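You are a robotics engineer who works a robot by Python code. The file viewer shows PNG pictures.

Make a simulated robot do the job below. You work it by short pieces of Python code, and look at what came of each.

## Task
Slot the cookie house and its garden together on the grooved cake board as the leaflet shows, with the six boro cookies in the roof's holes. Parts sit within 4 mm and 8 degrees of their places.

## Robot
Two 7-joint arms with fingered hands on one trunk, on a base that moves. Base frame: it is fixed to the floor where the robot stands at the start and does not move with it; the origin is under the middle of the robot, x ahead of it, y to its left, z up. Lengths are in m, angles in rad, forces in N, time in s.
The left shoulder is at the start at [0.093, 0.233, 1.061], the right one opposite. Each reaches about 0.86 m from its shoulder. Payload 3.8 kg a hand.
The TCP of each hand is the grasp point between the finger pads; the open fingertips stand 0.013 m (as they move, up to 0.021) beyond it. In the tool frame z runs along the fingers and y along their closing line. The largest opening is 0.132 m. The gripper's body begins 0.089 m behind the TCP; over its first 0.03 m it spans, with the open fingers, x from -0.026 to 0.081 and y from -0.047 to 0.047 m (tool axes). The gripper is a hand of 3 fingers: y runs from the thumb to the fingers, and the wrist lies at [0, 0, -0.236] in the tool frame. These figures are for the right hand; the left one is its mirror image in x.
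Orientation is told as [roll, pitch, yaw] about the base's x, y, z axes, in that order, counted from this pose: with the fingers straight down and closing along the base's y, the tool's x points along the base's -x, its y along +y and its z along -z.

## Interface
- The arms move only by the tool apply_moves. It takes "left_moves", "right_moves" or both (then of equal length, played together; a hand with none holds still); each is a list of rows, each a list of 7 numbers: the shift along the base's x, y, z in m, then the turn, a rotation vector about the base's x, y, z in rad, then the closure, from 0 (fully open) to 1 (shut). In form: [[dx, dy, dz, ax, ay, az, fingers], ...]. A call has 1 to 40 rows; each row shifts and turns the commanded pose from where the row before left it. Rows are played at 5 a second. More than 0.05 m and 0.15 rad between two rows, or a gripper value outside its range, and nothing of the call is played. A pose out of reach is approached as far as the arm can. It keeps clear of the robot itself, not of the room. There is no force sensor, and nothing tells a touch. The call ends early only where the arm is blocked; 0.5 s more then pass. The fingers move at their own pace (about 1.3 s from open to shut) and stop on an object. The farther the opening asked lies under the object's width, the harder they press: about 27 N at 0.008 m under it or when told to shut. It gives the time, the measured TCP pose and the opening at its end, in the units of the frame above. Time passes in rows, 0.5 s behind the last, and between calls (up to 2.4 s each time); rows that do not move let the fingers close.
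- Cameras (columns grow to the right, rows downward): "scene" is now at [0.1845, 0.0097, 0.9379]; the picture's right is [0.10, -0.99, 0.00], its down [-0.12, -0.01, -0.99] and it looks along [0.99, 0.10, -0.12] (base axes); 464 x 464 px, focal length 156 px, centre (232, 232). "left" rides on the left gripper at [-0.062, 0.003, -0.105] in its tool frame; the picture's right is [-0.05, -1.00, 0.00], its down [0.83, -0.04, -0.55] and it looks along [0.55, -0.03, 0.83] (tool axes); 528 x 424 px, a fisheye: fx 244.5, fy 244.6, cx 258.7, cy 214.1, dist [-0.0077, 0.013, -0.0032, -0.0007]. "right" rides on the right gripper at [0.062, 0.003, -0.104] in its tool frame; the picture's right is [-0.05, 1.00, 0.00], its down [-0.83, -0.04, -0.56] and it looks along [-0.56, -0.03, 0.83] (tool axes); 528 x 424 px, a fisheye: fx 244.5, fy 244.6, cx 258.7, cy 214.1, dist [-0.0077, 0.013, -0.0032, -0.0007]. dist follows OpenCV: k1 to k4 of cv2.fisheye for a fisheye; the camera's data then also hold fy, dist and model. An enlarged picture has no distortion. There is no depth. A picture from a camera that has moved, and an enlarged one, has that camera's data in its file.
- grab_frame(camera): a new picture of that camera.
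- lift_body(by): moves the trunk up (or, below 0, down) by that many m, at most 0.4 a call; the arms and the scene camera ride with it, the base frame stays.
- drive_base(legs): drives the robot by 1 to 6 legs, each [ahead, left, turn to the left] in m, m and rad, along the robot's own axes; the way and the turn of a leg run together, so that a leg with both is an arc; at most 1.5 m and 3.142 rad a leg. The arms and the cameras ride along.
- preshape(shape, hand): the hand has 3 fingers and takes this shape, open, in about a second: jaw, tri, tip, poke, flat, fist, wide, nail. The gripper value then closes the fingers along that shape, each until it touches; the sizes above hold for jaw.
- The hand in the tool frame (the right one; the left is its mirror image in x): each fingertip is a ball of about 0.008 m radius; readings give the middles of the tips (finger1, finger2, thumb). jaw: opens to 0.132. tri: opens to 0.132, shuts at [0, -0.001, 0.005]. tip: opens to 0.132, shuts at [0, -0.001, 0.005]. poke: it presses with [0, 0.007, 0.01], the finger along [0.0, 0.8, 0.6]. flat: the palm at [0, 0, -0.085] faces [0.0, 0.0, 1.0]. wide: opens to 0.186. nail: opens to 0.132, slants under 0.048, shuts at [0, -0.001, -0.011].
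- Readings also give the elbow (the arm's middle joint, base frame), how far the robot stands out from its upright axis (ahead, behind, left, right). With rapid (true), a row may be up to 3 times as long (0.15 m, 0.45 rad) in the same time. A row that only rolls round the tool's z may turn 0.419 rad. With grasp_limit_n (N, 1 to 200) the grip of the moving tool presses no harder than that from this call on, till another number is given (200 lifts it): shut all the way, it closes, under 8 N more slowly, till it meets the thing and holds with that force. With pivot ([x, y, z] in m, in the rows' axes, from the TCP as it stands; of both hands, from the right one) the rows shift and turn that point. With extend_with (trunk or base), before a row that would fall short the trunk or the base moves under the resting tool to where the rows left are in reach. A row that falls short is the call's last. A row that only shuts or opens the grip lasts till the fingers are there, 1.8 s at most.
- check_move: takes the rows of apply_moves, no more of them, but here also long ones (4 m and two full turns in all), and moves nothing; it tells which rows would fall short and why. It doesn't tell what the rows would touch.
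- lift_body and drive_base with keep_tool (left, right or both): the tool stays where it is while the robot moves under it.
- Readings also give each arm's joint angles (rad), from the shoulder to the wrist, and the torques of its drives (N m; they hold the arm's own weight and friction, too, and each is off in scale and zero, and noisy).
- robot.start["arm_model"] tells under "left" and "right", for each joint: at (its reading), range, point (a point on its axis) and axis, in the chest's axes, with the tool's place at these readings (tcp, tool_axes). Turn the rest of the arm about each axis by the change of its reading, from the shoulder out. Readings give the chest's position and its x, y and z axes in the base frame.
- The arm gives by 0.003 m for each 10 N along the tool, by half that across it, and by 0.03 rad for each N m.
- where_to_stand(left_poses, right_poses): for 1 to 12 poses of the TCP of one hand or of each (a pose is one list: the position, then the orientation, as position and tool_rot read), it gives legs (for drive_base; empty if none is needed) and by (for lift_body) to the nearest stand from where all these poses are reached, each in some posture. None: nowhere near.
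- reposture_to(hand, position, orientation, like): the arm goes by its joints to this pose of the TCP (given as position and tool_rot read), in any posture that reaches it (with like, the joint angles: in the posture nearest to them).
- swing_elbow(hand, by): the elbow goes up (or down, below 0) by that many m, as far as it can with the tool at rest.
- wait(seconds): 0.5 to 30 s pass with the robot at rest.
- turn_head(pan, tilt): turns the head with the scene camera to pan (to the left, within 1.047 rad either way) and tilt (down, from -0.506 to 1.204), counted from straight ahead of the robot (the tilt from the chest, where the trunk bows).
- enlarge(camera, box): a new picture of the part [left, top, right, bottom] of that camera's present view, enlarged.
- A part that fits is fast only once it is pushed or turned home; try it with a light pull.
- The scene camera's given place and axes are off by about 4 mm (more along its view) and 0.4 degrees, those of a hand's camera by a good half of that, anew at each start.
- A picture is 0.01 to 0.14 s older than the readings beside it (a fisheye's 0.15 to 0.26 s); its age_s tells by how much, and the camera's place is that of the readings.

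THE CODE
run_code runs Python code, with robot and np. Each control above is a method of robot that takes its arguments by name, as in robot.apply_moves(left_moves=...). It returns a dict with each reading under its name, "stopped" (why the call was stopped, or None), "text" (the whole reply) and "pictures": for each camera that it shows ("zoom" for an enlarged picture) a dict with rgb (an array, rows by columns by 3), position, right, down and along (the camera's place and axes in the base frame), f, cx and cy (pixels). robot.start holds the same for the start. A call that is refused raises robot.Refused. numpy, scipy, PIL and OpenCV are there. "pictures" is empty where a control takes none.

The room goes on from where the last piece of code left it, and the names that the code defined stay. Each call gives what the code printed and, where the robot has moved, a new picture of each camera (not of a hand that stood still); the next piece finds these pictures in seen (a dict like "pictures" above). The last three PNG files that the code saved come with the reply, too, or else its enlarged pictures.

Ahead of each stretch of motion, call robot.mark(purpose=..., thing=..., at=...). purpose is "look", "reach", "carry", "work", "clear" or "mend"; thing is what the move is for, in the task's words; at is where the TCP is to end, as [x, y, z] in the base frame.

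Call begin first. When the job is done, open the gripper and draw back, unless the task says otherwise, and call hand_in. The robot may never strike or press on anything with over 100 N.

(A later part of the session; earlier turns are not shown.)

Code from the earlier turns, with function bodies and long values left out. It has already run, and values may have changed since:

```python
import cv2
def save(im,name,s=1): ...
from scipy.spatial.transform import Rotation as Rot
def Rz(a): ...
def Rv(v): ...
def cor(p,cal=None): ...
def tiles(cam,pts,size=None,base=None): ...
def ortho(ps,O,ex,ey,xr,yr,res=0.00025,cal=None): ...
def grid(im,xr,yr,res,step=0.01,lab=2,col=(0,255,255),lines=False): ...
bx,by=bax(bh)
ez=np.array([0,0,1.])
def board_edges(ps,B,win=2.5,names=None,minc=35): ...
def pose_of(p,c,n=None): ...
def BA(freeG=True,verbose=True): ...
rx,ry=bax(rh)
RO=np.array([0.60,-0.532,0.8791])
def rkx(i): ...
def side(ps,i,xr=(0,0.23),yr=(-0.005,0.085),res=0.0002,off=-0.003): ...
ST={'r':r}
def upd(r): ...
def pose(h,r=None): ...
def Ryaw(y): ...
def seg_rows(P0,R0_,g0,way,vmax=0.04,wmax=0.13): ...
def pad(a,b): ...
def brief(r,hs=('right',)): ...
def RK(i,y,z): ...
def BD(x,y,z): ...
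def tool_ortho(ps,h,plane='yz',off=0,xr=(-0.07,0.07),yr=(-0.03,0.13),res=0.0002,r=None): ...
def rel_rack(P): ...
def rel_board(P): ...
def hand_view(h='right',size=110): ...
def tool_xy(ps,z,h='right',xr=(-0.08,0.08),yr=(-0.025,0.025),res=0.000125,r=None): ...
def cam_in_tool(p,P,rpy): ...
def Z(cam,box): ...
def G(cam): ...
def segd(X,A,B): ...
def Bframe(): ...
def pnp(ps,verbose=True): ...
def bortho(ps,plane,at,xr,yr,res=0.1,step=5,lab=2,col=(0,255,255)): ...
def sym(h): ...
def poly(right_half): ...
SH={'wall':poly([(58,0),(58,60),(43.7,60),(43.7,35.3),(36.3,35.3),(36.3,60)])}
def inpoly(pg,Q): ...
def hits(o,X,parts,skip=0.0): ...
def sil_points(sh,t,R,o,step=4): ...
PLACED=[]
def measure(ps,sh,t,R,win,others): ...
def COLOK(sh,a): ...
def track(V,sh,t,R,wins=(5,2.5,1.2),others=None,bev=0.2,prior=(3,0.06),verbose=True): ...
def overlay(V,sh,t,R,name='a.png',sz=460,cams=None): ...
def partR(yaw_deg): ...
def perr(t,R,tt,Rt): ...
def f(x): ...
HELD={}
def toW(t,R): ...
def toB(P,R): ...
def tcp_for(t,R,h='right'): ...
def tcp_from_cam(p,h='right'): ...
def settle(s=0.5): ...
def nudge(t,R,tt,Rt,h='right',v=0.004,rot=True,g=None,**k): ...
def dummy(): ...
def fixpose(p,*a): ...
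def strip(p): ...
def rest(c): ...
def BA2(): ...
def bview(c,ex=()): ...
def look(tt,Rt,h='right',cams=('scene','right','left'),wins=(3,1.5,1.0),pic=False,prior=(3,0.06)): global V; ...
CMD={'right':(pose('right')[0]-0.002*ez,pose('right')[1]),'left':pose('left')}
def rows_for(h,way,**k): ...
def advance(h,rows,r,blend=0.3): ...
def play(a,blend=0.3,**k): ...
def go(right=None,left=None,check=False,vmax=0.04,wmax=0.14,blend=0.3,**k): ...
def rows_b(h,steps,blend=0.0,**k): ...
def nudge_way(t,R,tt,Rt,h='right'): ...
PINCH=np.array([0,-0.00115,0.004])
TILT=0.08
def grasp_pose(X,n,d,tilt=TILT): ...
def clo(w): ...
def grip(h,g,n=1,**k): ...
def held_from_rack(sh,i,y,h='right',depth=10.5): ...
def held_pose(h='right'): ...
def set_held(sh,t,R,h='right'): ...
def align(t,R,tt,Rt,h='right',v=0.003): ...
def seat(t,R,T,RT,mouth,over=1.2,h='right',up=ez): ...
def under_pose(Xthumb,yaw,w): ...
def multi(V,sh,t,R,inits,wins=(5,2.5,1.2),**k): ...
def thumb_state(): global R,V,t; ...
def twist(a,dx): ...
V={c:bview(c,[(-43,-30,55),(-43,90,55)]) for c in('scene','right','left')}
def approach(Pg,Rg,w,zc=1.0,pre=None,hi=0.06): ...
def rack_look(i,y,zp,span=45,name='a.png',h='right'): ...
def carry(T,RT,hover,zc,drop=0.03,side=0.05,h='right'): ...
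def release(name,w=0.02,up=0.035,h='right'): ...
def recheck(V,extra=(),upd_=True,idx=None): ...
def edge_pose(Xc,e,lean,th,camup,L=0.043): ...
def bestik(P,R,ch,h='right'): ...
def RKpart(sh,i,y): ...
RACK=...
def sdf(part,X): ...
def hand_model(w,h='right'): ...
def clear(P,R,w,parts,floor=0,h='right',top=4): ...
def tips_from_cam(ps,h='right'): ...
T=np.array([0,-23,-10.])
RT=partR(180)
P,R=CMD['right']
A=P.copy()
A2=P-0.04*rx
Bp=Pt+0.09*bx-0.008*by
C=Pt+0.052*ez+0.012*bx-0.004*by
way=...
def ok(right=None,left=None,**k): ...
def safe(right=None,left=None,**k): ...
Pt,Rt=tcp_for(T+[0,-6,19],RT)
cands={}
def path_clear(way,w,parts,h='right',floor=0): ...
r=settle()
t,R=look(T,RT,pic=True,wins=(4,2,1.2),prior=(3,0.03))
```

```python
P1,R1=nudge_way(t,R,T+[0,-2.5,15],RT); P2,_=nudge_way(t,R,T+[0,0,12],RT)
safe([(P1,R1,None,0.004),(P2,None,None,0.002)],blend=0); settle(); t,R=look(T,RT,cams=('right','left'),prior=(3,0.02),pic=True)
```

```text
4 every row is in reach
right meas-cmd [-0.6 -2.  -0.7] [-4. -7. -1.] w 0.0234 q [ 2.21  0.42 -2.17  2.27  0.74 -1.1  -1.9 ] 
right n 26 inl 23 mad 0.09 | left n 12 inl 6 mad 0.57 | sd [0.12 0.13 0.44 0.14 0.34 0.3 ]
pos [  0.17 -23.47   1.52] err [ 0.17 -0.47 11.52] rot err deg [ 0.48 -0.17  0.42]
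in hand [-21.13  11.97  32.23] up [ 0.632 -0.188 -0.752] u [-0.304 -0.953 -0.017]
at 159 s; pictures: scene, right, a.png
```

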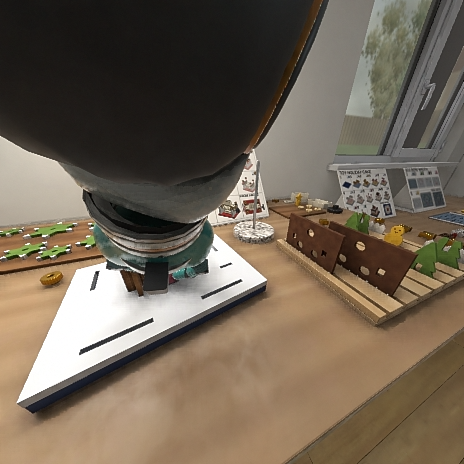

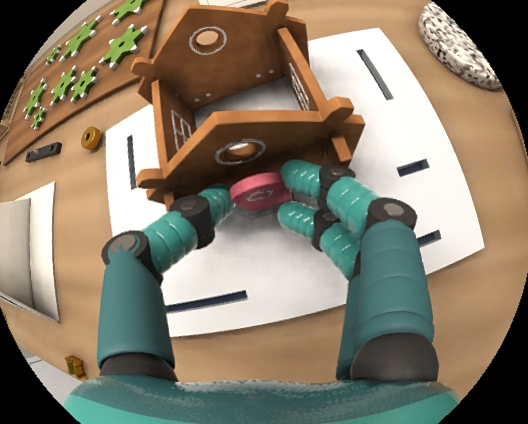

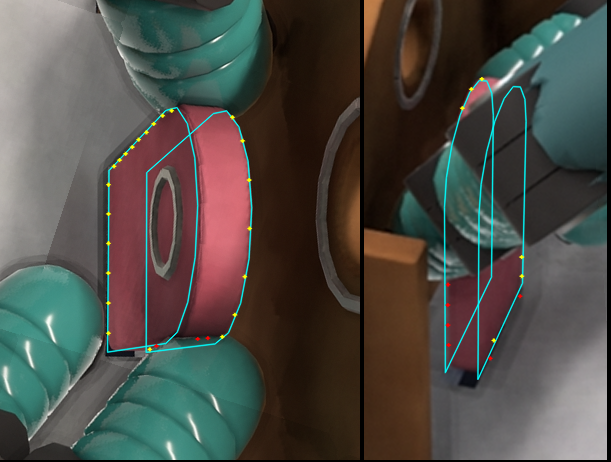

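```python
P1,R1=nudge_way(t,R,T+[0,0.1,10.6],R); P2,_=nudge_way(t,R,T+[0,0.1,5],R)
go(right=[(P1,None,None,0.002),(P2,None,None,0.0015)],blend=0); settle(); t,R=look(T,RT,cams=('right','left'),prior=(3,0.05),pic=True)
```

```text
right meas-cmd [-0.2 -2.1  1.4] [-0. -4.  5.] w 0.0229 q [ 2.2   0.42 -2.17  2.26  0.73 -1.1  -1.89] 
right n 20 inl 20 mad 0.06 | left n 3 inl 3 mad 0.09 | sd [0.06 0.12 0.32 0.3  0.33 0.61]
pos [ -2.14 -20.42  -5.16] err [-2.14  2.58  4.84] rot err deg [3.12 1.88 1.96]
in hand [-20.11   9.38  33.98] up [ 0.609 -0.143 -0.78 ] u [-0.301 -0.952 -0.061]
at 161 s; pictures: scene, right, a.png
```

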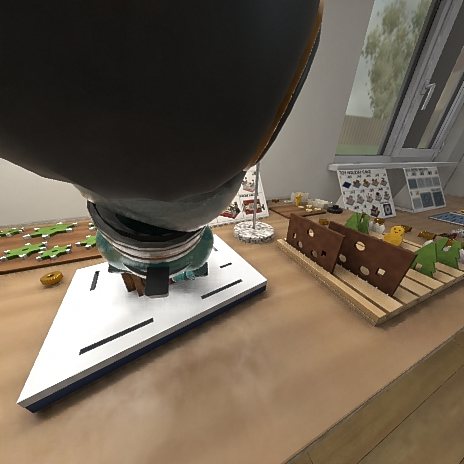

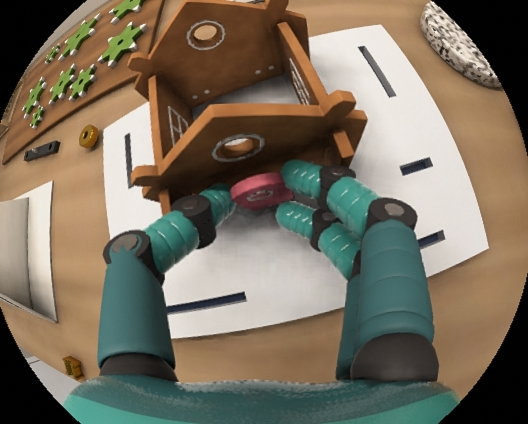

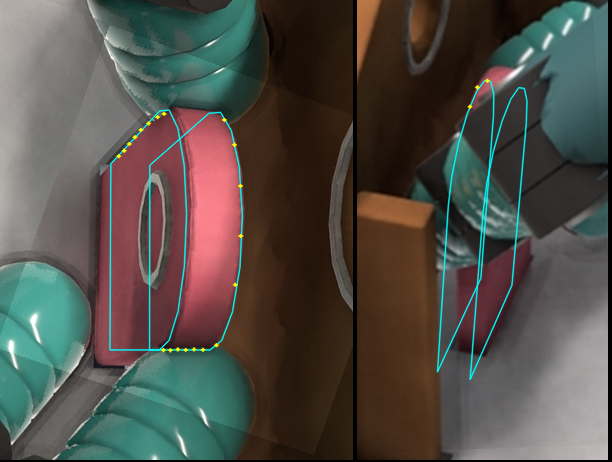

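```python
a=bortho(V['right'],'z',0,(-25,25),(-40,-10),0.08); b=bortho(V['left'],'y',-26.35,(-25,25),(-10,20),0.08); save(np.hstack([a,b]),'a.png')
t2,R2=track(V,'door',[0,-23.3,0.5],RT,(2,1.2),prior=(2,0.05)); perr(t2,R2,T,RT); print(rel_board(cor(V['right'][0])['position']),[np.round(rel_board(x),1) for x in tips_from_cam(V['right'])])
```

```text
right n 19 inl 18 mad 0.09 | left n 4 inl 3 mad 0.34 | sd [0.06 0.15 0.33 0.37 0.36 0.77]
pos [ -2.1  -20.34  -5.03] err [-2.1   2.66  4.97] rot err deg [3.27 1.67 2.  ]
[ 18.0344 -56.0644 149.8006] [array([ 20.5, -22.9,  34.9]), array([ 13.5, -39.9,  19.4]), array([-20.3, -23.2,  35.1])]
at 161 s; pictures: a.png
```

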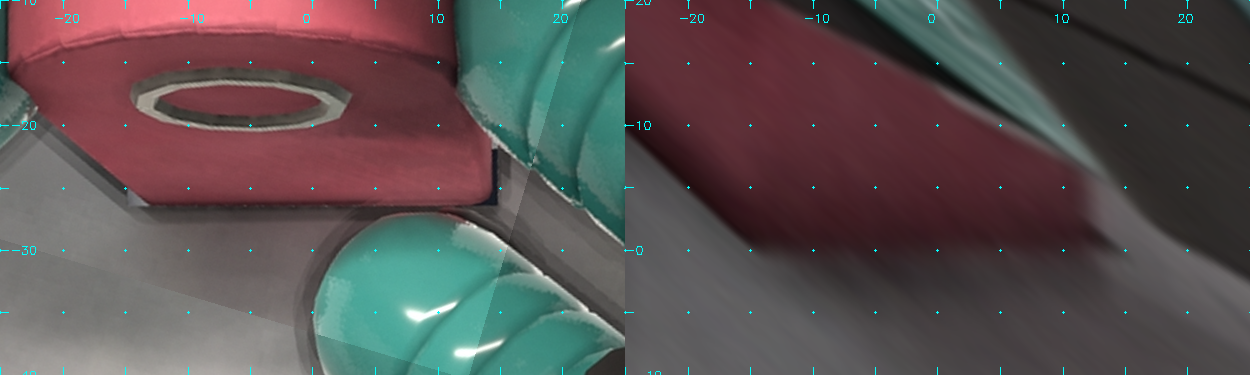

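```python
r=rows_b('right',[(0,0.2,2.5),(0.1,0.5,2.2)]); settle()
V={c:bview(c,[(0,-23,50)]) for c in('right','left')}
t,R=track(V,'door',[0,-23,1.2],RT,(2,1.2),prior=(2,0.03)); perr(t,R,T,RT); set_held('door',t,R)
a=bortho(V['right'],'z',0,(-25,25),(-40,-10),0.08); b=bortho(V['left'],'y',-26.35,(-25,25),(-10,20),0.08); save(np.hstack([a,b]),'a.png'); print([np.round(rel_board(x),1) for x in tips_from_cam(V['right'])])
```

```text
right meas-cmd [-0.8 -2.8 -1.4] [-1. -5.  3.] w 0.0217 q [ 2.21  0.42 -2.17  2.26  0.74 -1.1  -1.9 ] 
right n 22 inl 18 mad 0.09 | left n 11 inl 8 mad 0.37 | sd [0.1  0.09 0.3  0.15 0.43 0.34]
pos [  1.06 -22.19   0.46] err [ 1.06  0.81 10.46] rot err deg [ 0.65 -1.27  0.34]
in hand [-20.36  12.73  31.69] up [ 0.624 -0.206 -0.754] u [-0.315 -0.949 -0.001]
[array([ 20.7, -21.9,  38.1]), array([ 13.7, -38.9,  22.7]), array([-20. , -22.2,  38.4])]
at 162 s; pictures: scene, right, a.png
```

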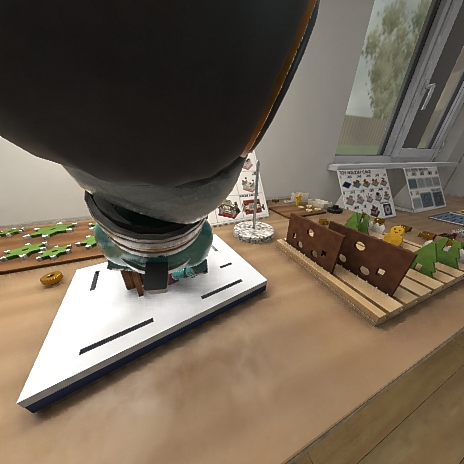

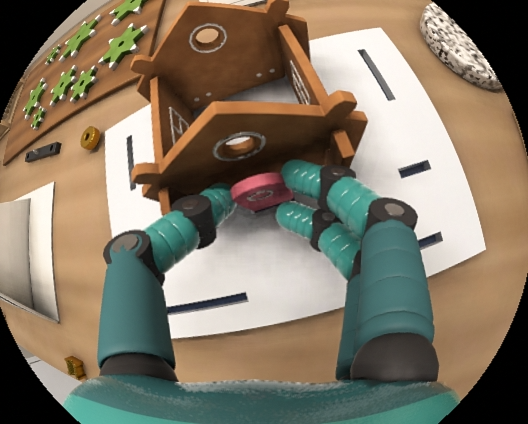

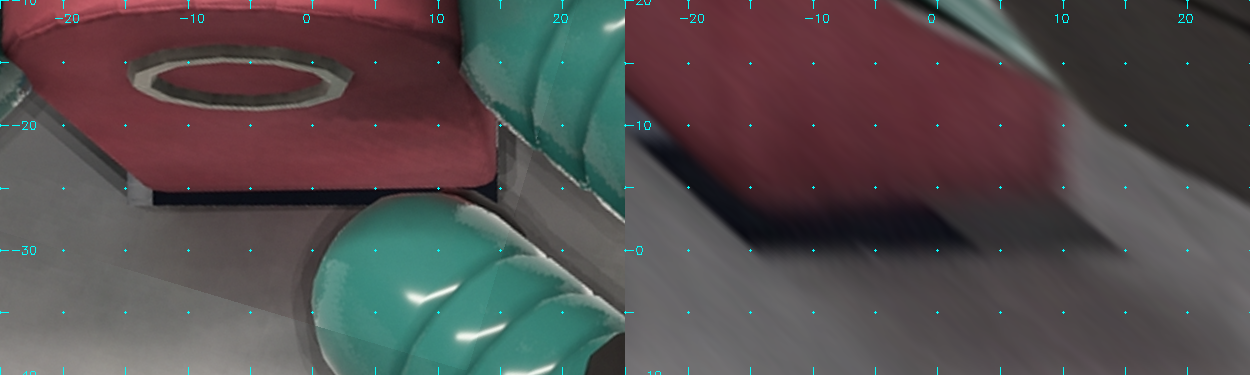

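```python
def doorlook(z0):
    global V,t,R
    V={c:bview(c,[(0,-23,50)]) for c in('right','left')}
    a=bortho(V['right'],'z',0,(-25,25),(-40,-10),0.08); b=bortho(V['left'],'y',-26.35,(-25,25),(-10,20),0.08); save(np.hstack([a,b]),'a.png'); print([np.round(rel_board(x),1) for x in tips_from_cam(V['right'])],ST['r']['right_width'])
r=rows_b('right',[(-0.7,-0.7,-0.5),(0,-0.1,-1.3),(0,-0.1,-1.4),(0,0,-1.3)]); settle(); doorlook(-3)
```

```text
right meas-cmd [ 0.1 -1.2 -0.5] [-1. -5.  2.] w 0.0229 q [ 2.2   0.41 -2.17  2.26  0.73 -1.1  -1.89] 
[array([ 20.1, -22.6,  34.1]), array([ 13. , -39.6,  18.7]), array([-21.8, -22.6,  34.6])] 0.0229
at 164 s; pictures: scene, right, a.png
```

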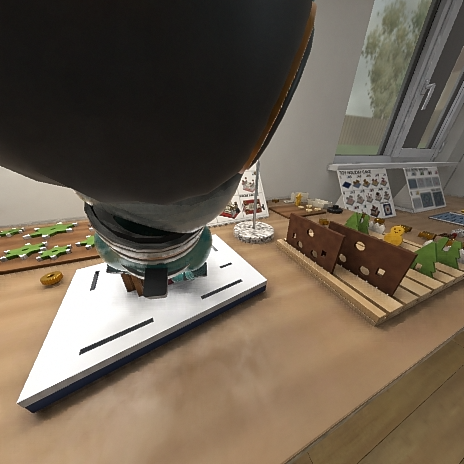

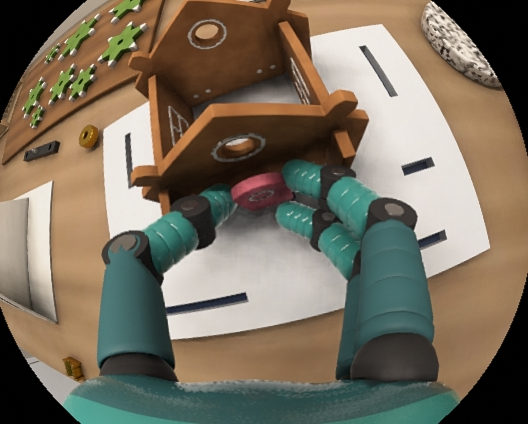

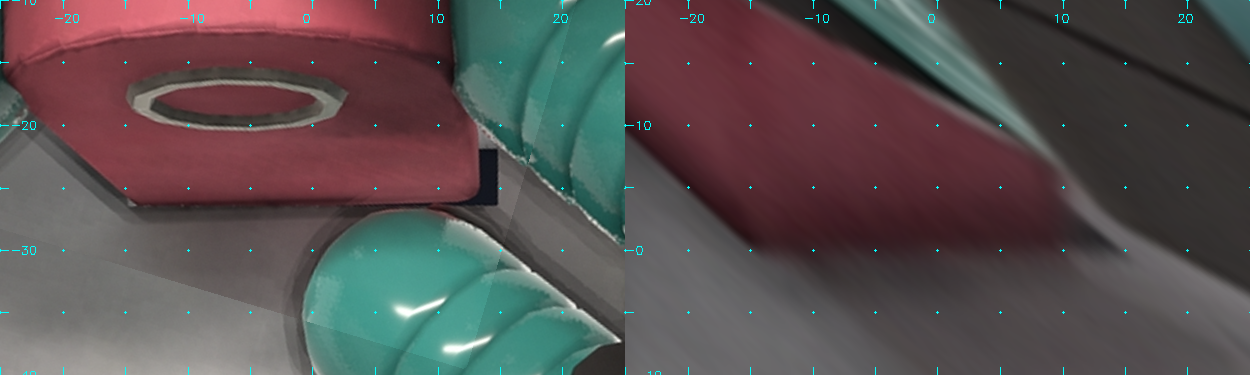

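```python
O,M=Bframe(); im=bortho(V['left'],'x',0,(-45,-5),(-5,65),0.1)
for z,col in ((0,(255,255,0)),(-3.5,(0,255,0))):
    for w in(-3,3):
        X=np.array([BD(u-0.6,-22.9+w,v+z) for u,v in SH['door']]); o=cor(V['left'][0])['position']; D=X-o; X=o+D*(((O-o)@M[:,0])/(D@M[:,0]))[:,None]; L=(X-O)@M*1000
        cv2.polylines(im,[(np.c_[(L[:,1]+45)/0.1,(65-L[:,2])/0.1]).astype(np.int32)],True,col,1,cv2.LINE_AA)
save(np.hstack([im,bortho(V['left'],'x',0,(-45,-5),(-5,65),0.1)]),'a.png'); print(ST['r']['right_joint torques'])
```

```text
[13.71, 5.55, 2.55, -1.66, -0.57, -0.61, 0.2]
at 164 s; pictures: a.png
```

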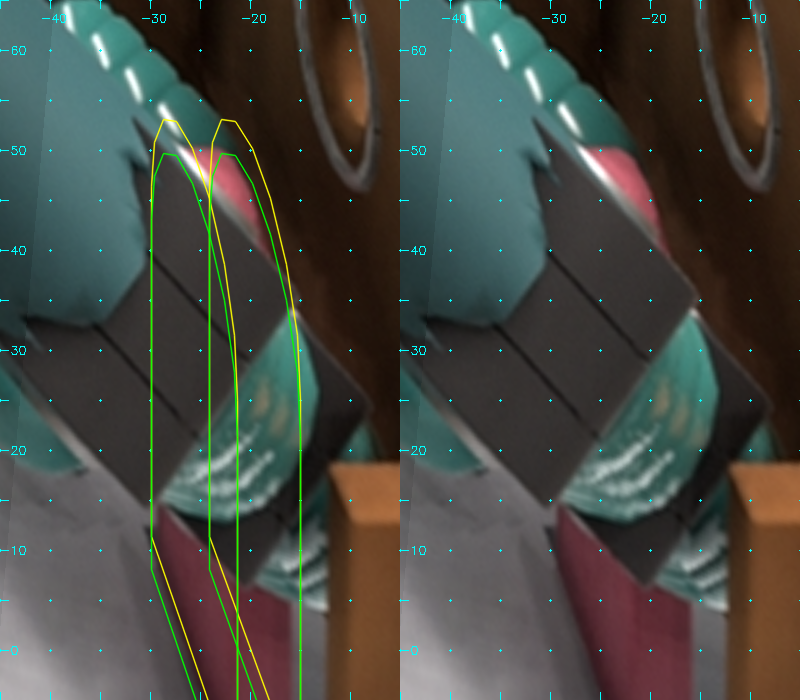

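```python
r=rows_b('right',[(0.5,0,-2),(0.2,0,-2),(0,0,-2),(0,0,-1.6)]); settle()
V={c:bview(c,[(0,-23,50)]) for c in('right','left')}; print([np.round(rel_board(x),1) for x in tips_from_cam(V['right'])],ST['r']['right_width'])
def side_overlay(ps,sh,poses,plane,at,xr,yr,res=0.1):
    O,M=Bframe(); im=bortho(ps,plane,at,xr,yr,res); k={'x':(1,2,0),'y':(0,2,1),'z':(0,1,2)}[plane]; o=(cor(ps[0])['position']-O)@M*1000
    for (t_,R_),col in zip(poses,((0,255,0),(255,255,0))):
        for w in(-3,3):
            X=np.c_[SH[sh],np.full(len(SH[sh]),w)]@R_.T+t_; D=X-o; L=o+D*((at-o[k[2]])/D[:,k[2]])[:,None]
            cv2.polylines(im,[(np.c_[(L[:,k[0]]-xr[0])/res,(yr[1]-L[:,k[1]])/res]).astype(np.int32)],True,col,1,cv2.LINE_AA)
    return im
save(side_overlay(V['left'],'door',[(T,RT)],'x',0,(-45,-5),(-5,55),0.14),'a.png')
```

```text
right meas-cmd [-0.5 -2.9  0.2] [ 0. -5.  3.] w 0.0223 q [ 2.18  0.4  -2.18  2.25  0.71 -1.11 -1.88] 
[array([ 21.6, -23. ,  27.3]), array([ 14.5, -40. ,  11.9]), array([-19.7, -23.1,  27.7])] 0.0223
at 165 s; pictures: scene, right, a.png
```

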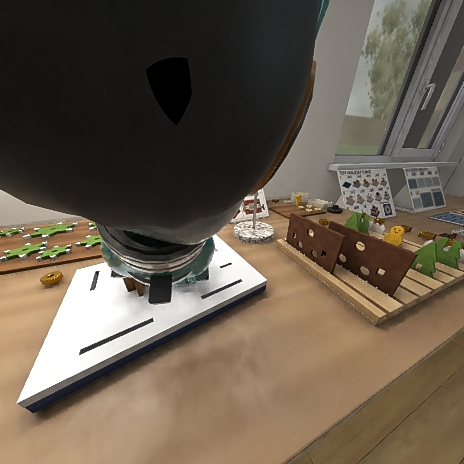

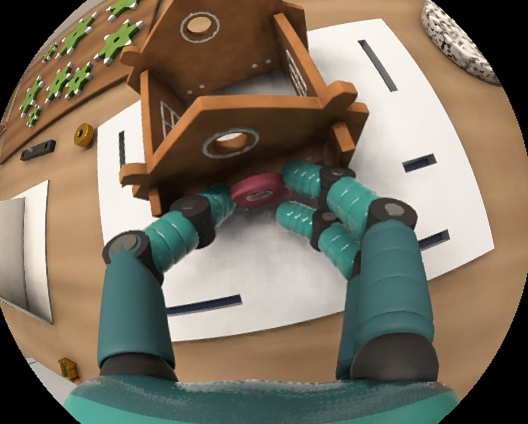

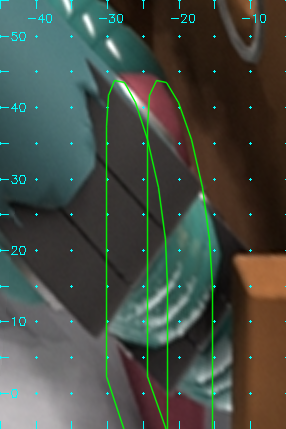

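```python
robot.mark(purpose='clear',thing='door',at=list(CMD['right'][0]+0.07*ez))
r=grip('right',clo(0.029)); 
if r['right_width']<0.027: r=settle()
print(r['right_width']); assert r['right_width']>0.027
r=rows_b('right',[(0,-0.7,5),(0,-0.8,10),(0,0,15),(0,0,15)],blend=0.3)
PLACED.append(('door',T.copy(),RT)); del RACK['door']
SH['treeL']=poly([(26,0),(26,10),(17,32.5),(21,32.5),(12.5,50.5),(15.7,50.5),(9.5,61),(3.75,61),(3.75,35.7)])
def pinch_on(part,u,v,side=1,beta=0,tilt=TILT):
    """tool pose pinching the part (board frame pose) at (u,v); side=+1: fingers on the -w face; beta: in-plane tilt, wrist towards +u"""
    sh,t_,R_=part; X,Rp=toW(t_+R_@[u,v,0],R_); d=-np.cos(beta)*Rp[:,1]-np.sin(beta)*Rp[:,0]
    return grasp_pose(X,-side*Rp[:,2],d,tilt)
for nm in ('L1','L2'):
    oth={k:v for k,v in RACK.items() if k!=nm}; res=[]
    for side in (1,-1):
      for v in (26,28,30):
        for beta in (0,-10,10,-20):
          for tl in (-4,0,4.6,8,12):
            for u in (0,-3,3):
              P,R=pinch_on(RACK[nm],u,v,side,np.radians(beta),np.radians(tl)); c=clear(P,R,13,oth,floor=-5.9,top=2); res.append((c[0][1],side,v,beta,tl,u,c))
    res.sort(key=lambda x:-x[0])
    for x in res[:4]: print(nm,x)
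    print([x for x in res if x[1:6]==(1,28,0,4.6,0)],[x for x in res if x[1:6]==(1,28,0,8,0)],[x for x in res if x[1:6]==(1,28,0,12,0)])
for x in(-107,107):
    P,R=pinch_on(('treeL',np.array([x,50,-10.]),partR(90)),0,28); print(x,clear(P,R,6,PLACED),clear(P,R,16,PLACED))
V={c:bview(c,[(0,-23,50)]) for c in('right','left')}; recheck(V,idx=[4],upd_=False); dummy()
```

```text
right meas-cmd [ 0.  -3.2 -0.2] [-2. -5.  1.] w 0.0271 q [ 2.18  0.4  -2.18  2.25  0.71 -1.11 -1.88] 
0.0271
right meas-cmd [ 0.  -2.4  0.3] [-1. -5.  2.] w 0.0285 q [ 2.3   0.48 -2.14  2.3   0.82 -1.06 -1.94] 
L1 (9.6, 1, 30, 0, -4, -3, [('fencef1:td', 9.6), ('floor:f1d', 9.9)])
L1 (8.8, 1, 30, 0, -4, 0, [('fencef1:td', 8.8), ('floor:f1d', 9.9)])
L1 (8.6, -1, 30, 0, 12, -3, [('floor:td', 8.6), ('fencef1:f1d', 9.0)])
L1 (8.6, -1, 30, 10, 12, -3, [('floor:td', 8.6), ('fencef1:f1d', 8.7)])
[(3.4, 1, 28, 0, 4.6, 0, [('fencef1:tm', 3.4), ('floor:td', 8.4)])] [(1.8, 1, 28, 0, 8, 0, [('fencef1:tm', 1.8), ('floor:td', 7.5)])] [(0.1, 1, 28, 0, 12, 0, [('fencef1:tm', 0.1), ('floor:td', 6.6)])]
L2 (1.1, 1, 30, 0, 12, 0, [('fencef2:tm', 1.1), ('treeUU2:f1m', 1.2)])
L2 (0.1, 1, 28, 0, 12, 0, [('fencef2:tm', 0.1), ('treeUU2:f1m', 0.8)])
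L2 (-0.3, 1, 30, 0, 12, -3, [('treeUU2:f2m', -0.3), ('fencef2:tm', 0.3)])
L2 (-0.3, 1, 30, 0, 12, 3, [('treeUU2:f1m', -0.3), ('fencef2:tm', 2.6)])
[(-3.4, 1, 28, 0, 4.6, 0, [('treeUU2:f1m', -3.4), ('fencef2:tm', 3.4)])] [(-1.6, 1, 28, 0, 8, 0, [('treeUU2:f1m', -1.6), ('fencef2:tm', 1.8)])] [(0.1, 1, 28, 0, 12, 0, [('fencef2:tm', 0.1), ('treeUU2:f1m', 0.8)])]
-107 [('wall1:tp', 6.1), ('gable2:tm', 8.7), ('floor:td', 8.7), ('gable3:tp', 45.6)] [('wall1:tp', 3.9), ('gable2:tp', 8.0), ('floor:td', 8.3), ('gable3:tp', 45.3)]
107 [('gable2:f2m', 8.3), ('floor:td', 8.7), ('wall0:f1m', 18.9), ('gable3:f1p', 38.1)] [('gable2:f2m', 5.8), ('floor:td', 8.3), ('wall0:f1m', 16.5), ('gable3:f1p', 37.3)]
door [  0.87 -22.46 -11.  ] drot [0.95 0.18 0.5 ] up [ 0.003 -0.017  1.   ] inl 27
at 168 s; pictures: scene, right, a.png
```

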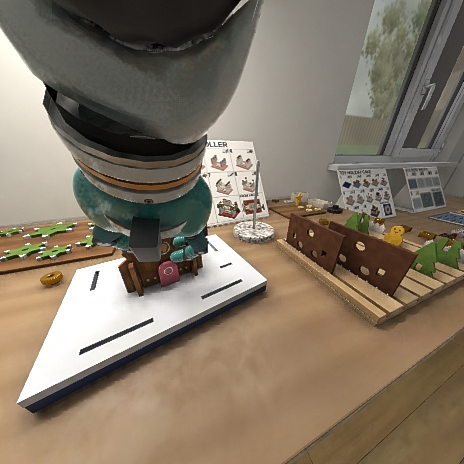

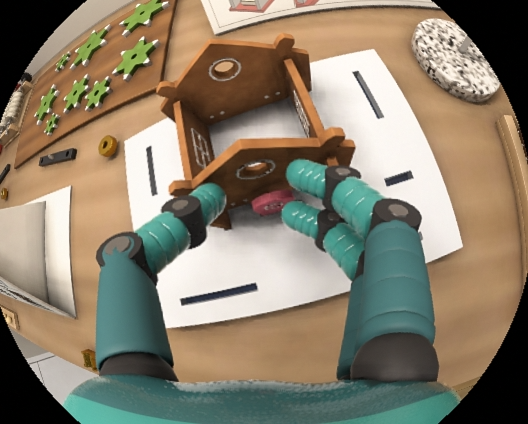

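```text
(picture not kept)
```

```python
Pg,Rg=pinch_on(RACK['L1'],0,28.5)
P,R=CMD['right']
robot.mark(purpose='reach',thing='first lower tree half',at=list(Pg))
A=BD(40,-35,118); Bp=Pg-0.07*rx+0.02*ry; Bp[2]=1.0; C=Pg+0.075*ez
Rmid=Rv(Rot.from_matrix(Rg@R.T).as_rotvec()*0.3)@R
way=[(A,Rmid,clo(0.016)),(Bp,Rg,None,0.045),(C,None,None,0.035),(Pg+0.04*ez,None,None,0.018)]
print(path_clear(way,20,PLACED+[v for k,v in RACK.items()]))
r=safe(way); r=settle(); print(r['right_elbow']); ps=rack_look(6,36.8,50,span=40)
```

```text
[('gable3:td', 0.5), ('treeL9:td', 7.6), ('door4:f2d', 17.2), ('wall0:f1d', 23.5)]
28 every row is in reach
right meas-cmd [ 1.2 -2.6 -0.4] [2. 1. 7.] w 0.0166 q [ 1.98  2.12 -2.17  1.94  1.78 -1.24 -1.46] 
[0.4012, -0.855, 1.2667]
tcp cam [252.9  37.1  62.7] read [253.2  37.6  62.6] want [250.5  36.8  22.6]
at 174 s; pictures: scene, right, a.png
```

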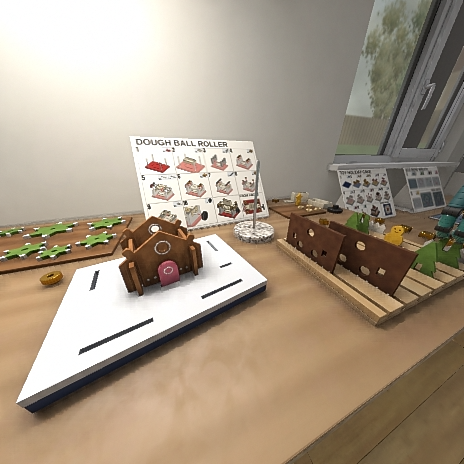

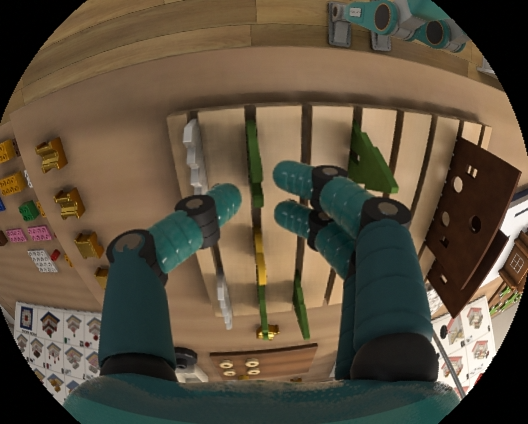

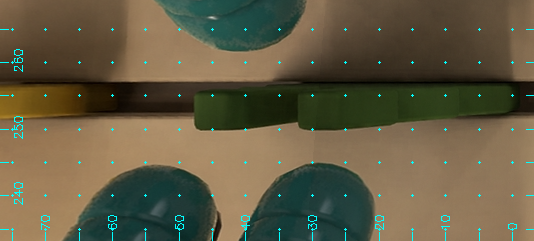

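```python
P,R=CMD['right']; d=-0.0012*rx+0.001*ry
r=go(right=[(P+d-0.012*ez,None,None,0.012),(P+d-0.040*ez,None,None,0.01)]); r=grip('right',1.0,grasp_limit_n=12); print(r['right_fingertips'],rel_rack(pose('right')[0]))
def held_natural(sh,u,v,h='right'):
    up=np.array([0,np.sin(TILT),-np.cos(TILT)]); uu=np.array([-1.,0,0]); A=np.stack([uu,up,np.cross(uu,up)],1); HELD[h]=(sh,PINCH-A@np.array([u,v,0])/1000,A)
held_natural('treeL',0,28.5); del RACK['L1']
T=np.array([-107,50,-10.]); RT=partR(90)
robot.mark(purpose='carry',thing='first lower tree half',at=list(tcp_for(T,RT)[0]))
Pt,Rt=tcp_for(T+[0,0,17],RT); P,R=CMD['right']; A=P.copy(); A[2]=0.975; A2=P-0.05*rx+0.01*ry; A2[2]=1.015; Bp=Pt+0.05*bx; Bp[2]=1.022; C=Pt.copy(); C[2]=0.995
way=[(P+0.016*ez,None,None,0.008),(A,None,None,0.03),(A2,None,None,0.035),(Bp,Rt,None,0.048),(C,None,None,0.03),(Pt+0.035*ez,None,None,0.025),(Pt+0.01*ez,None,None,0.013),(Pt,None,None,0.005)]
pc=path_clear(way,5,PLACED); print(pc); assert pc[0][1]>3
r=safe(way); r=settle(); t,R=look(T,RT,pic=True,wins=(5,2.5,1.2))
```

```text
right meas-cmd [ 0.1 -0.5 -1. ] [2. 1. 5.] w 0.0166 q [ 1.83  2.05 -2.19  1.93  1.78 -1.06 -1.46] 
right meas-cmd [ 0.3 -0.4 -0.2] [ 2. -1.  4.] w 0.0047 q [ 1.83  2.05 -2.19  1.93  1.78 -1.06 -1.46] 
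[[0.0125, 0.0086, 0.0038], [-0.0117, 0.0079, 0.005], [-0.0002, -0.0106, 0.003]] [250.714   38.2806  22.    ]
[('floor:td', 6.9), ('gable2:tp', 11.7), ('gable2:tm', 14.5), ('wall1:tm', 18.3)]
26 every row is in reach
right meas-cmd [ 0.1 -0.1 -0.3] [ 5. -4. -1.] w 0.0041 q [ 1.9   0.3  -1.71  1.21  1.95 -1.16 -0.53] 
scene n 31 inl 25 mad 0.22 | right n 42 inl 38 mad 0.11 | left n 29 inl 20 mad 0.24 | sd [0.02 0.11 0.1  0.25 0.06 0.09]
pos [-106.09   49.74    6.94] err [ 0.91 -0.26 16.94] rot err deg [ 0.46 -0.64 -0.83]
in hand [ 0.32 -4.32 32.3 ] up [ 0.007  0.092 -0.996] u [-1.    -0.014 -0.008]
at 183 s; pictures: scene, right, a.png
```

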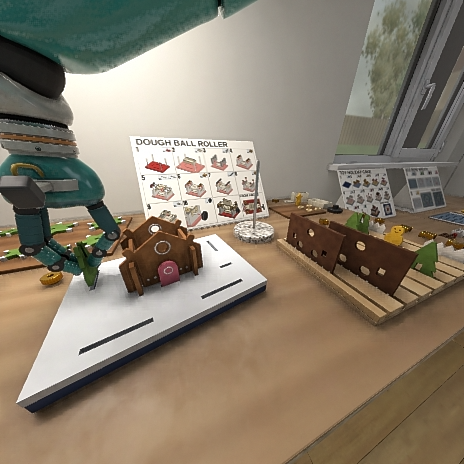

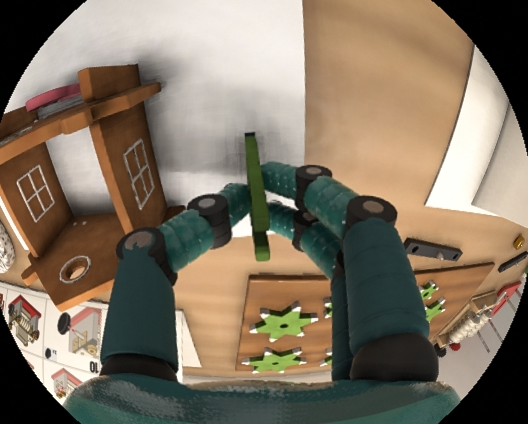

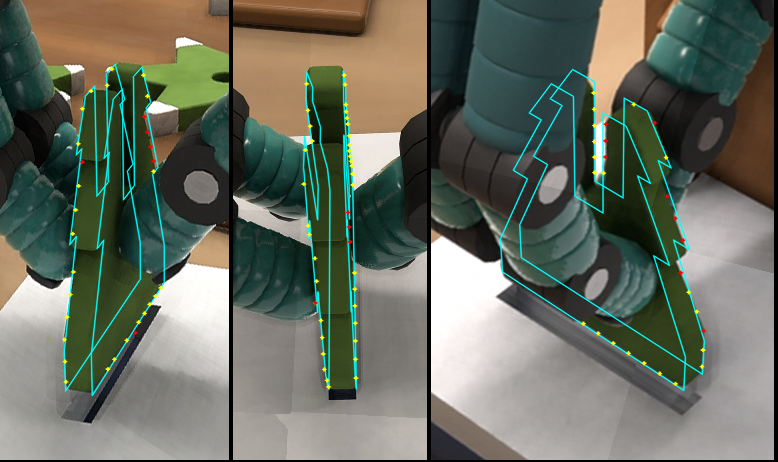

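```python
def lat_err(t,R,T,RT,half):
    e=[((t+R@[u,0,0])-(T+RT@[u,0,0]))@RT[:,2] for u in(-half,half)]; return np.array(e),(t-T)@RT[:,0]
def put_in(t,R,T,RT,half,mouth=10,cams=('scene','right','left'),tol=0.55):
    align(t,R,T+[0,0,mouth+1.6],RT); t,R=look(T,RT,cams=cams)
    e,a=lat_err(t,R,T,RT,half); print('lateral',np.round(e,2),'along',round(a,2))
    if np.abs(e).max()>tol+0.35 or abs(a)>1.3:
        align(t,R,T+[0,0,mouth+0.8],RT); t,R=look(T,RT,cams=cams); e,a=lat_err(t,R,T,RT,half); print('lateral',np.round(e,2),'along',round(a,2))
        if np.abs(e).max()>tol+0.35 or abs(a)>1.3: return t,R,False
    seat(t,R,T,RT,mouth,over=1.0)
    t,R=look(T,RT,cams=cams,pic=True); return t,R,True
t,R,done=put_in(t,R,T,RT,24)
```

```text
right meas-cmd [0.8 0.2 0. ] [-2.  1. -2.] w 0.0041 q [ 1.9   0.3  -1.73  1.19  1.98 -1.15 -0.57] 
scene n 22 inl 18 mad 0.34 | right n 38 inl 33 mad 0.19 | left n 29 inl 21 mad 0.3 | sd [0.03 0.13 0.12 0.31 0.08 0.1 ]
pos [-106.72   49.24    1.51] err [ 0.28 -0.76 11.51] rot err deg [-0.61 -0.34 -0.02]
in hand [ 1.08 -4.6  32.38] up [-0.003  0.097 -0.995] u [-1.    -0.015  0.002]
lateral [0.27 0.29] along -0.76
right meas-cmd [ 0.2 -0.7  1.5] [-0. -3.  3.] w 0.0044 q [ 1.88  0.3  -1.74  1.21  1.96 -1.12 -0.56] 
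scene n 21 inl 19 mad 0.31 | right n 26 inl 25 mad 0.13 | left n 16 inl 11 mad 0.43 | sd [0.04 0.17 0.16 0.44 0.12 0.11]
pos [-106.81   49.16   -9.91] err [ 0.19 -0.84  0.09] rot err deg [-0.2   0.12  0.32]
in hand [ 1.92 -4.66 31.27] up [-0.007  0.095 -0.995] u [-1.    -0.01   0.006]
at 186 s; pictures: scene, right, a.png
```

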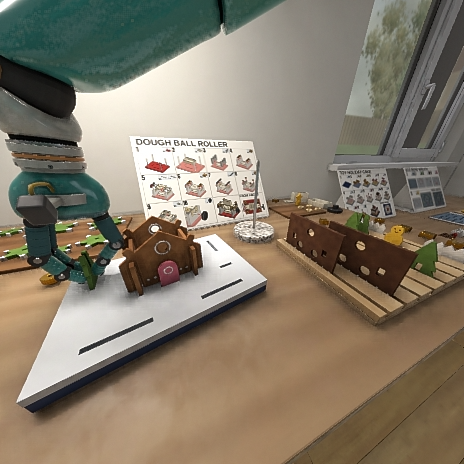

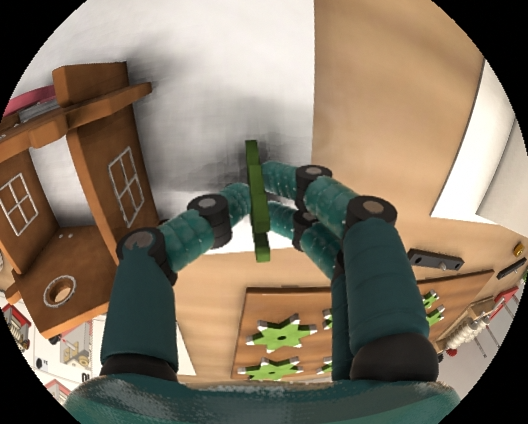

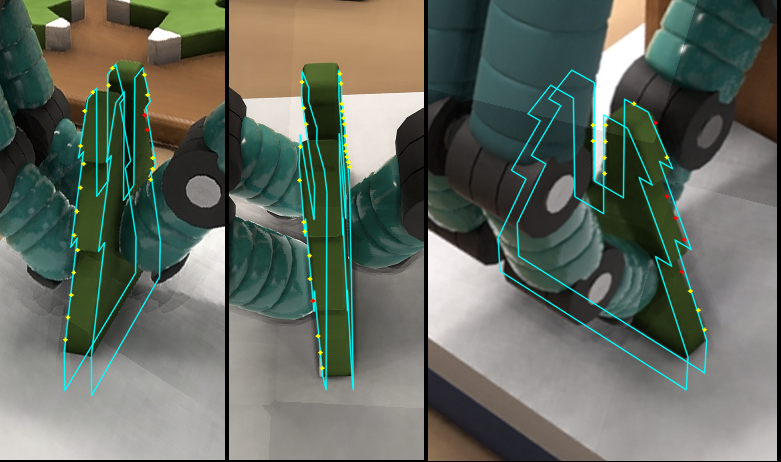

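```python
PLACED.append(('treeL',t.copy(),R.copy()))
release('first lower tree half',w=0.016,up=0.055)
Pg,Rg=pinch_on(RACK['L2'],0,30,tilt=np.radians(10))
P,R=CMD['right']
robot.mark(purpose='reach',thing='second lower tree half',at=list(Pg))
A=P.copy(); A[2]=0.985; A2=P+0.04*bx; A2[2]=1.008; Bp=Pg-0.06*rx; Bp[2]=1.0; C=Pg+0.075*ez
way=[(A,None,clo(0.0125),0.028),(A2,None,None),(Bp,Rg,None,0.048),(C,None,None,0.035),(Pg+0.045*ez,None,None,0.016)]
pc=path_clear(way,13,PLACED+list(RACK.values())); print(pc); assert pc[0][1]>2.5
r=safe(way); r=settle(); ps=rack_look(6,192,50,span=40)
xr=(0.2,0.30);yr=(0.15,0.23)
save(np.hstack([grid(ortho(ps,RO+z*ez,rx,ry,xr,yr,0.00018),xr,yr,0.00018,step=0.005) for z in (0.051,0.065)]),'a.png'); print([np.round(rel_rack(x),1) for x in tips_from_cam(ps)])
```

```text
right meas-cmd [-0.4 -0.2 -0.3] [ 0. -3.  4.] w 0.0165 q [ 1.88  0.3  -1.74  1.21  1.95 -1.12 -0.56] 
right meas-cmd [ 0.7  1.2 -0.1] [-1. -3.  4.] w 0.0172 q [ 1.95  0.34 -1.69  1.22  2.   -1.2  -0.56] 
[('treeL10:td', 7.7), ('treeU9:f1d', 14.3), ('treeL5:td', 24.8), ('gable2:f2d', 32.3)]
19 every row is in reach
right meas-cmd [-0.9 -0.6 -0.5] [-0. -3.  5.] w 0.0126 q [ 1.57  1.61 -1.81  1.33  2.13 -1.24 -1.66] 
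tcp cam [251.5 190.8  69.3] read [250.9 190.9  68.7] want [250.9 192.   24.1]
[array([236.3, 178.7,  66.9]), array([236.2, 202.7,  66.9]), array([265.8, 190.8,  62.7])]
at 194 s; pictures: scene, right, a.png
```

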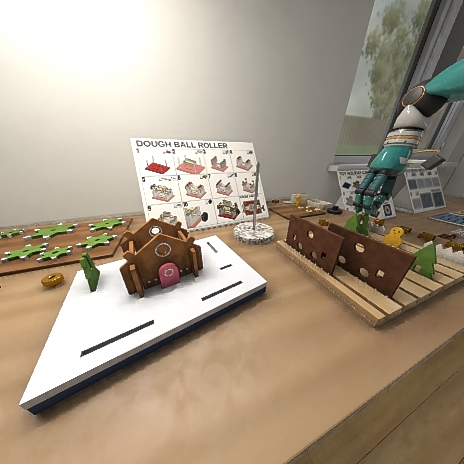

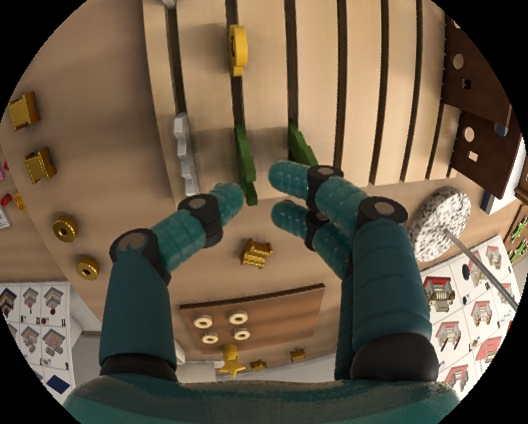

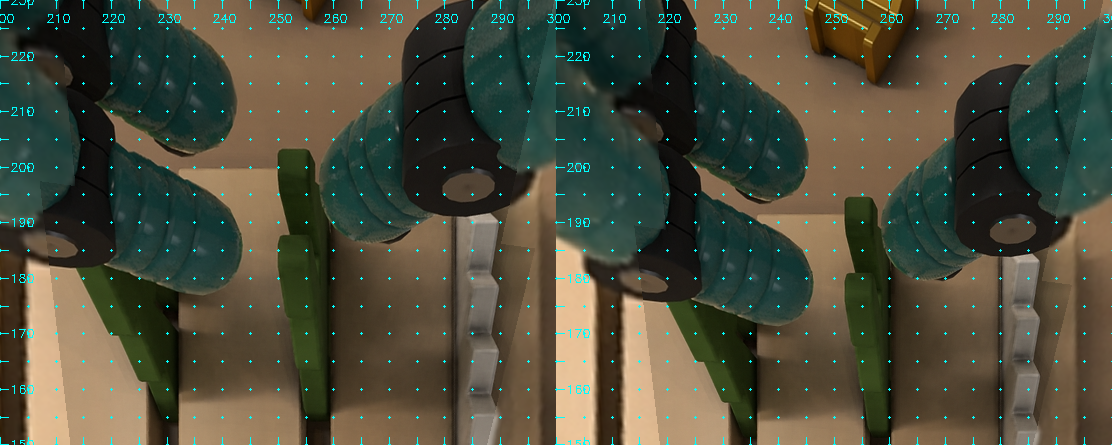

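```python
P,R=CMD['right']; d=0.0003*rx+0.002*ry
r=go(right=[(P+d-0.004*ez,None,None,0.004),(P+d-0.030*ez,None,None,0.009),(P+d-0.0445*ez,None,None,0.005)]); r=settle()
ps=tiles('right',[RK(6,192+a,z)+b*rx for a in(-40,40) for b in(-0.05,0.05) for z in(0,60)],size=130,base=rest('right'))
save(np.hstack([grid(ortho(ps,RO+z*ez,rx,ry,xr,yr,0.00018),xr,yr,0.00018,step=0.005) for z in (0.02,0.051)]),'a.png'); print([np.round(rel_rack(x),1) for x in tips_from_cam(ps)])
```

```text
right meas-cmd [ 0.6  0.7 -0.6] [-0. -1.  4.] w 0.0126 q [ 1.52  1.56 -1.86  1.31  2.16 -1.13 -1.69] 
[array([236.8, 181. ,  22.5]), array([236.8, 205. ,  22.5]), array([266.3, 193.1,  18.2])]
at 196 s; pictures: scene, right, a.png
```

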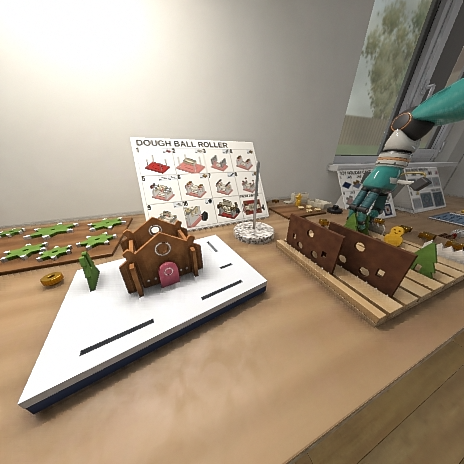

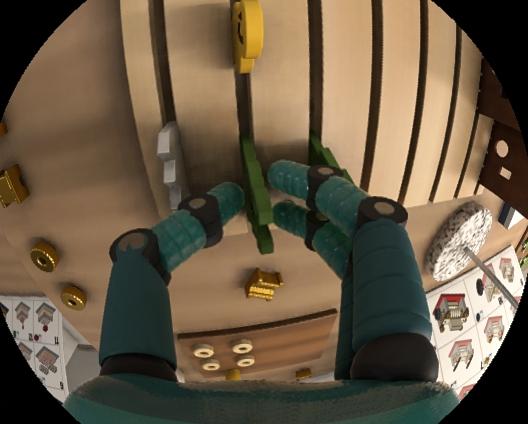

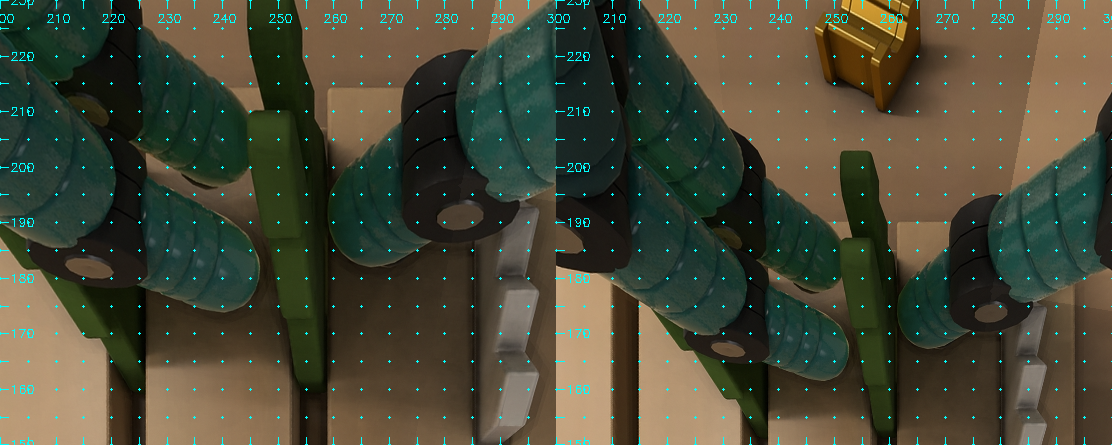

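```python
r=grip('right',1.0,grasp_limit_n=12); print(r['right_fingertips'])
held_natural('treeL',0,30); del RACK['L2']
T=np.array([107,50,-10.]); RT=partR(90)
robot.mark(purpose='carry',thing='second lower tree half',at=list(tcp_for(T,RT)[0]))
Pt,Rt=tcp_for(T+[0,0,17],RT); P,R=CMD['right']; A=P.copy(); A[2]=0.975; A2=P-0.04*rx-0.025*ry; A2[2]=1.008; Bp=np.array([0.785,-0.42,1.008]); C=Pt.copy(); C[2]=0.975
way=[(P+0.016*ez,None,None,0.006),(A,None,None,0.022),(A2,None,None,0.035),(Bp,Rt,None,0.048),(C,None,None,0.035),(Pt+0.025*ez,None,None,0.02),(Pt+0.01*ez,None,None,0.013),(Pt,None,None,0.005)]
pc=path_clear(way,5,PLACED); print(pc); assert pc[0][1]>3
r=safe(way); r=settle(); t,R=look(T,RT,pic=True,wins=(5,2.5,1.2),cams=('scene','right'))
```

```text
right meas-cmd [-0.3 -0.6 -1. ] [-1. -3.  4.] w 0.0034 q [ 1.52  1.56 -1.86  1.31  2.16 -1.13 -1.69] 
[[0.0123, 0.0089, 0.0051], [-0.0121, 0.0086, 0.0051], [0.0, -0.0086, 0.0042]]
[('floor:td', 6.7), ('gable2:f2m', 15.6), ('wall0:f1m', 26.5), ('gable2:f2d', 33.3)]
24 every row is in reach
right meas-cmd [-0.5 -0.3  0.4] [ 4.  1. -4.] w 0.0028 q [ 1.81  0.84 -1.76  1.54  1.9  -1.13 -0.76] 
scene n 32 inl 25 mad 0.25 | right n 33 inl 30 mad 0.12 | sd [0.03 0.16 0.13 0.31 0.07 0.08]
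pos [106.69  48.56   5.5 ] err [-0.31 -1.44 15.5 ] rot err deg [ 0.45 -0.06 -1.14]
in hand [ 1.26 -3.35 35.54] up [ 0.008  0.082 -0.997] u [-1.    -0.018 -0.009]
at 203 s; pictures: scene, right, a.png
```

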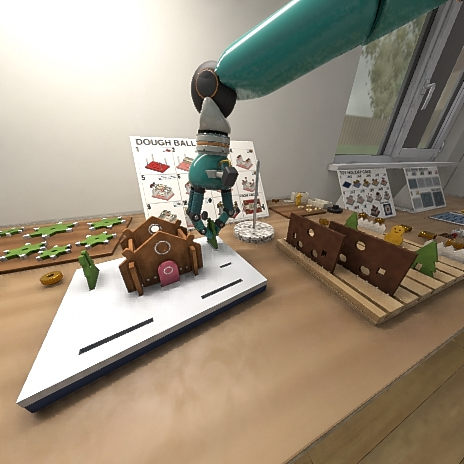

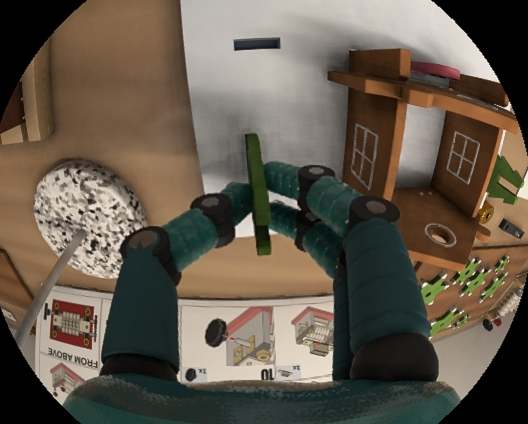

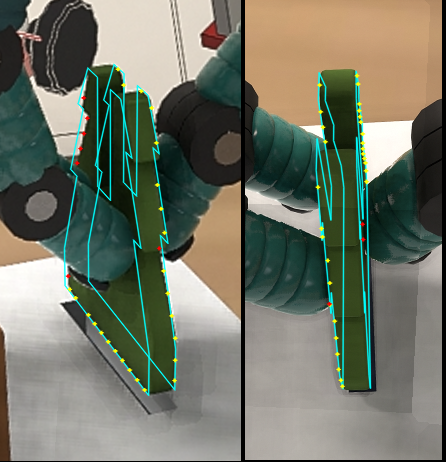

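```python
t,R,done=put_in(t,R,T,RT,24,cams=('scene','right'))
```

```text
right meas-cmd [-1.1  0.5 -1.5] [5. 3. 5.] w 0.0028 q [ 1.79  0.83 -1.75  1.51  1.91 -1.14 -0.81] 
scene n 27 inl 21 mad 0.27 | right n 39 inl 30 mad 0.12 | sd [0.03 0.18 0.13 0.34 0.08 0.08]
pos [106.68  50.01   1.67] err [-0.32  0.01 11.67] rot err deg [-0.25  0.19  0.39]
in hand [ 1.24 -3.03 35.5 ] up [ 0.004  0.078 -0.997] u [-1.    -0.012 -0.004]
lateral [-0.15 -0.48] along 0.01
right meas-cmd [-1.4 -0.6  1.4] [ 8. -2. -1.] w 0.0026 q [ 1.78  0.83 -1.76  1.52  1.88 -1.11 -0.78] 
scene n 19 inl 15 mad 0.25 | right n 29 inl 29 mad 0.1 | sd [0.03 0.15 0.36 0.48 0.1  0.09]
pos [107.18  48.98 -12.12] err [ 0.18 -1.02 -2.12] rot err deg [-1.83  0.36  0.16]
in hand [ 2.25 -3.28 36.61] up [-0.028  0.072 -0.997] u [-1.    -0.012  0.028]
at 207 s; pictures: scene, right, a.png
```

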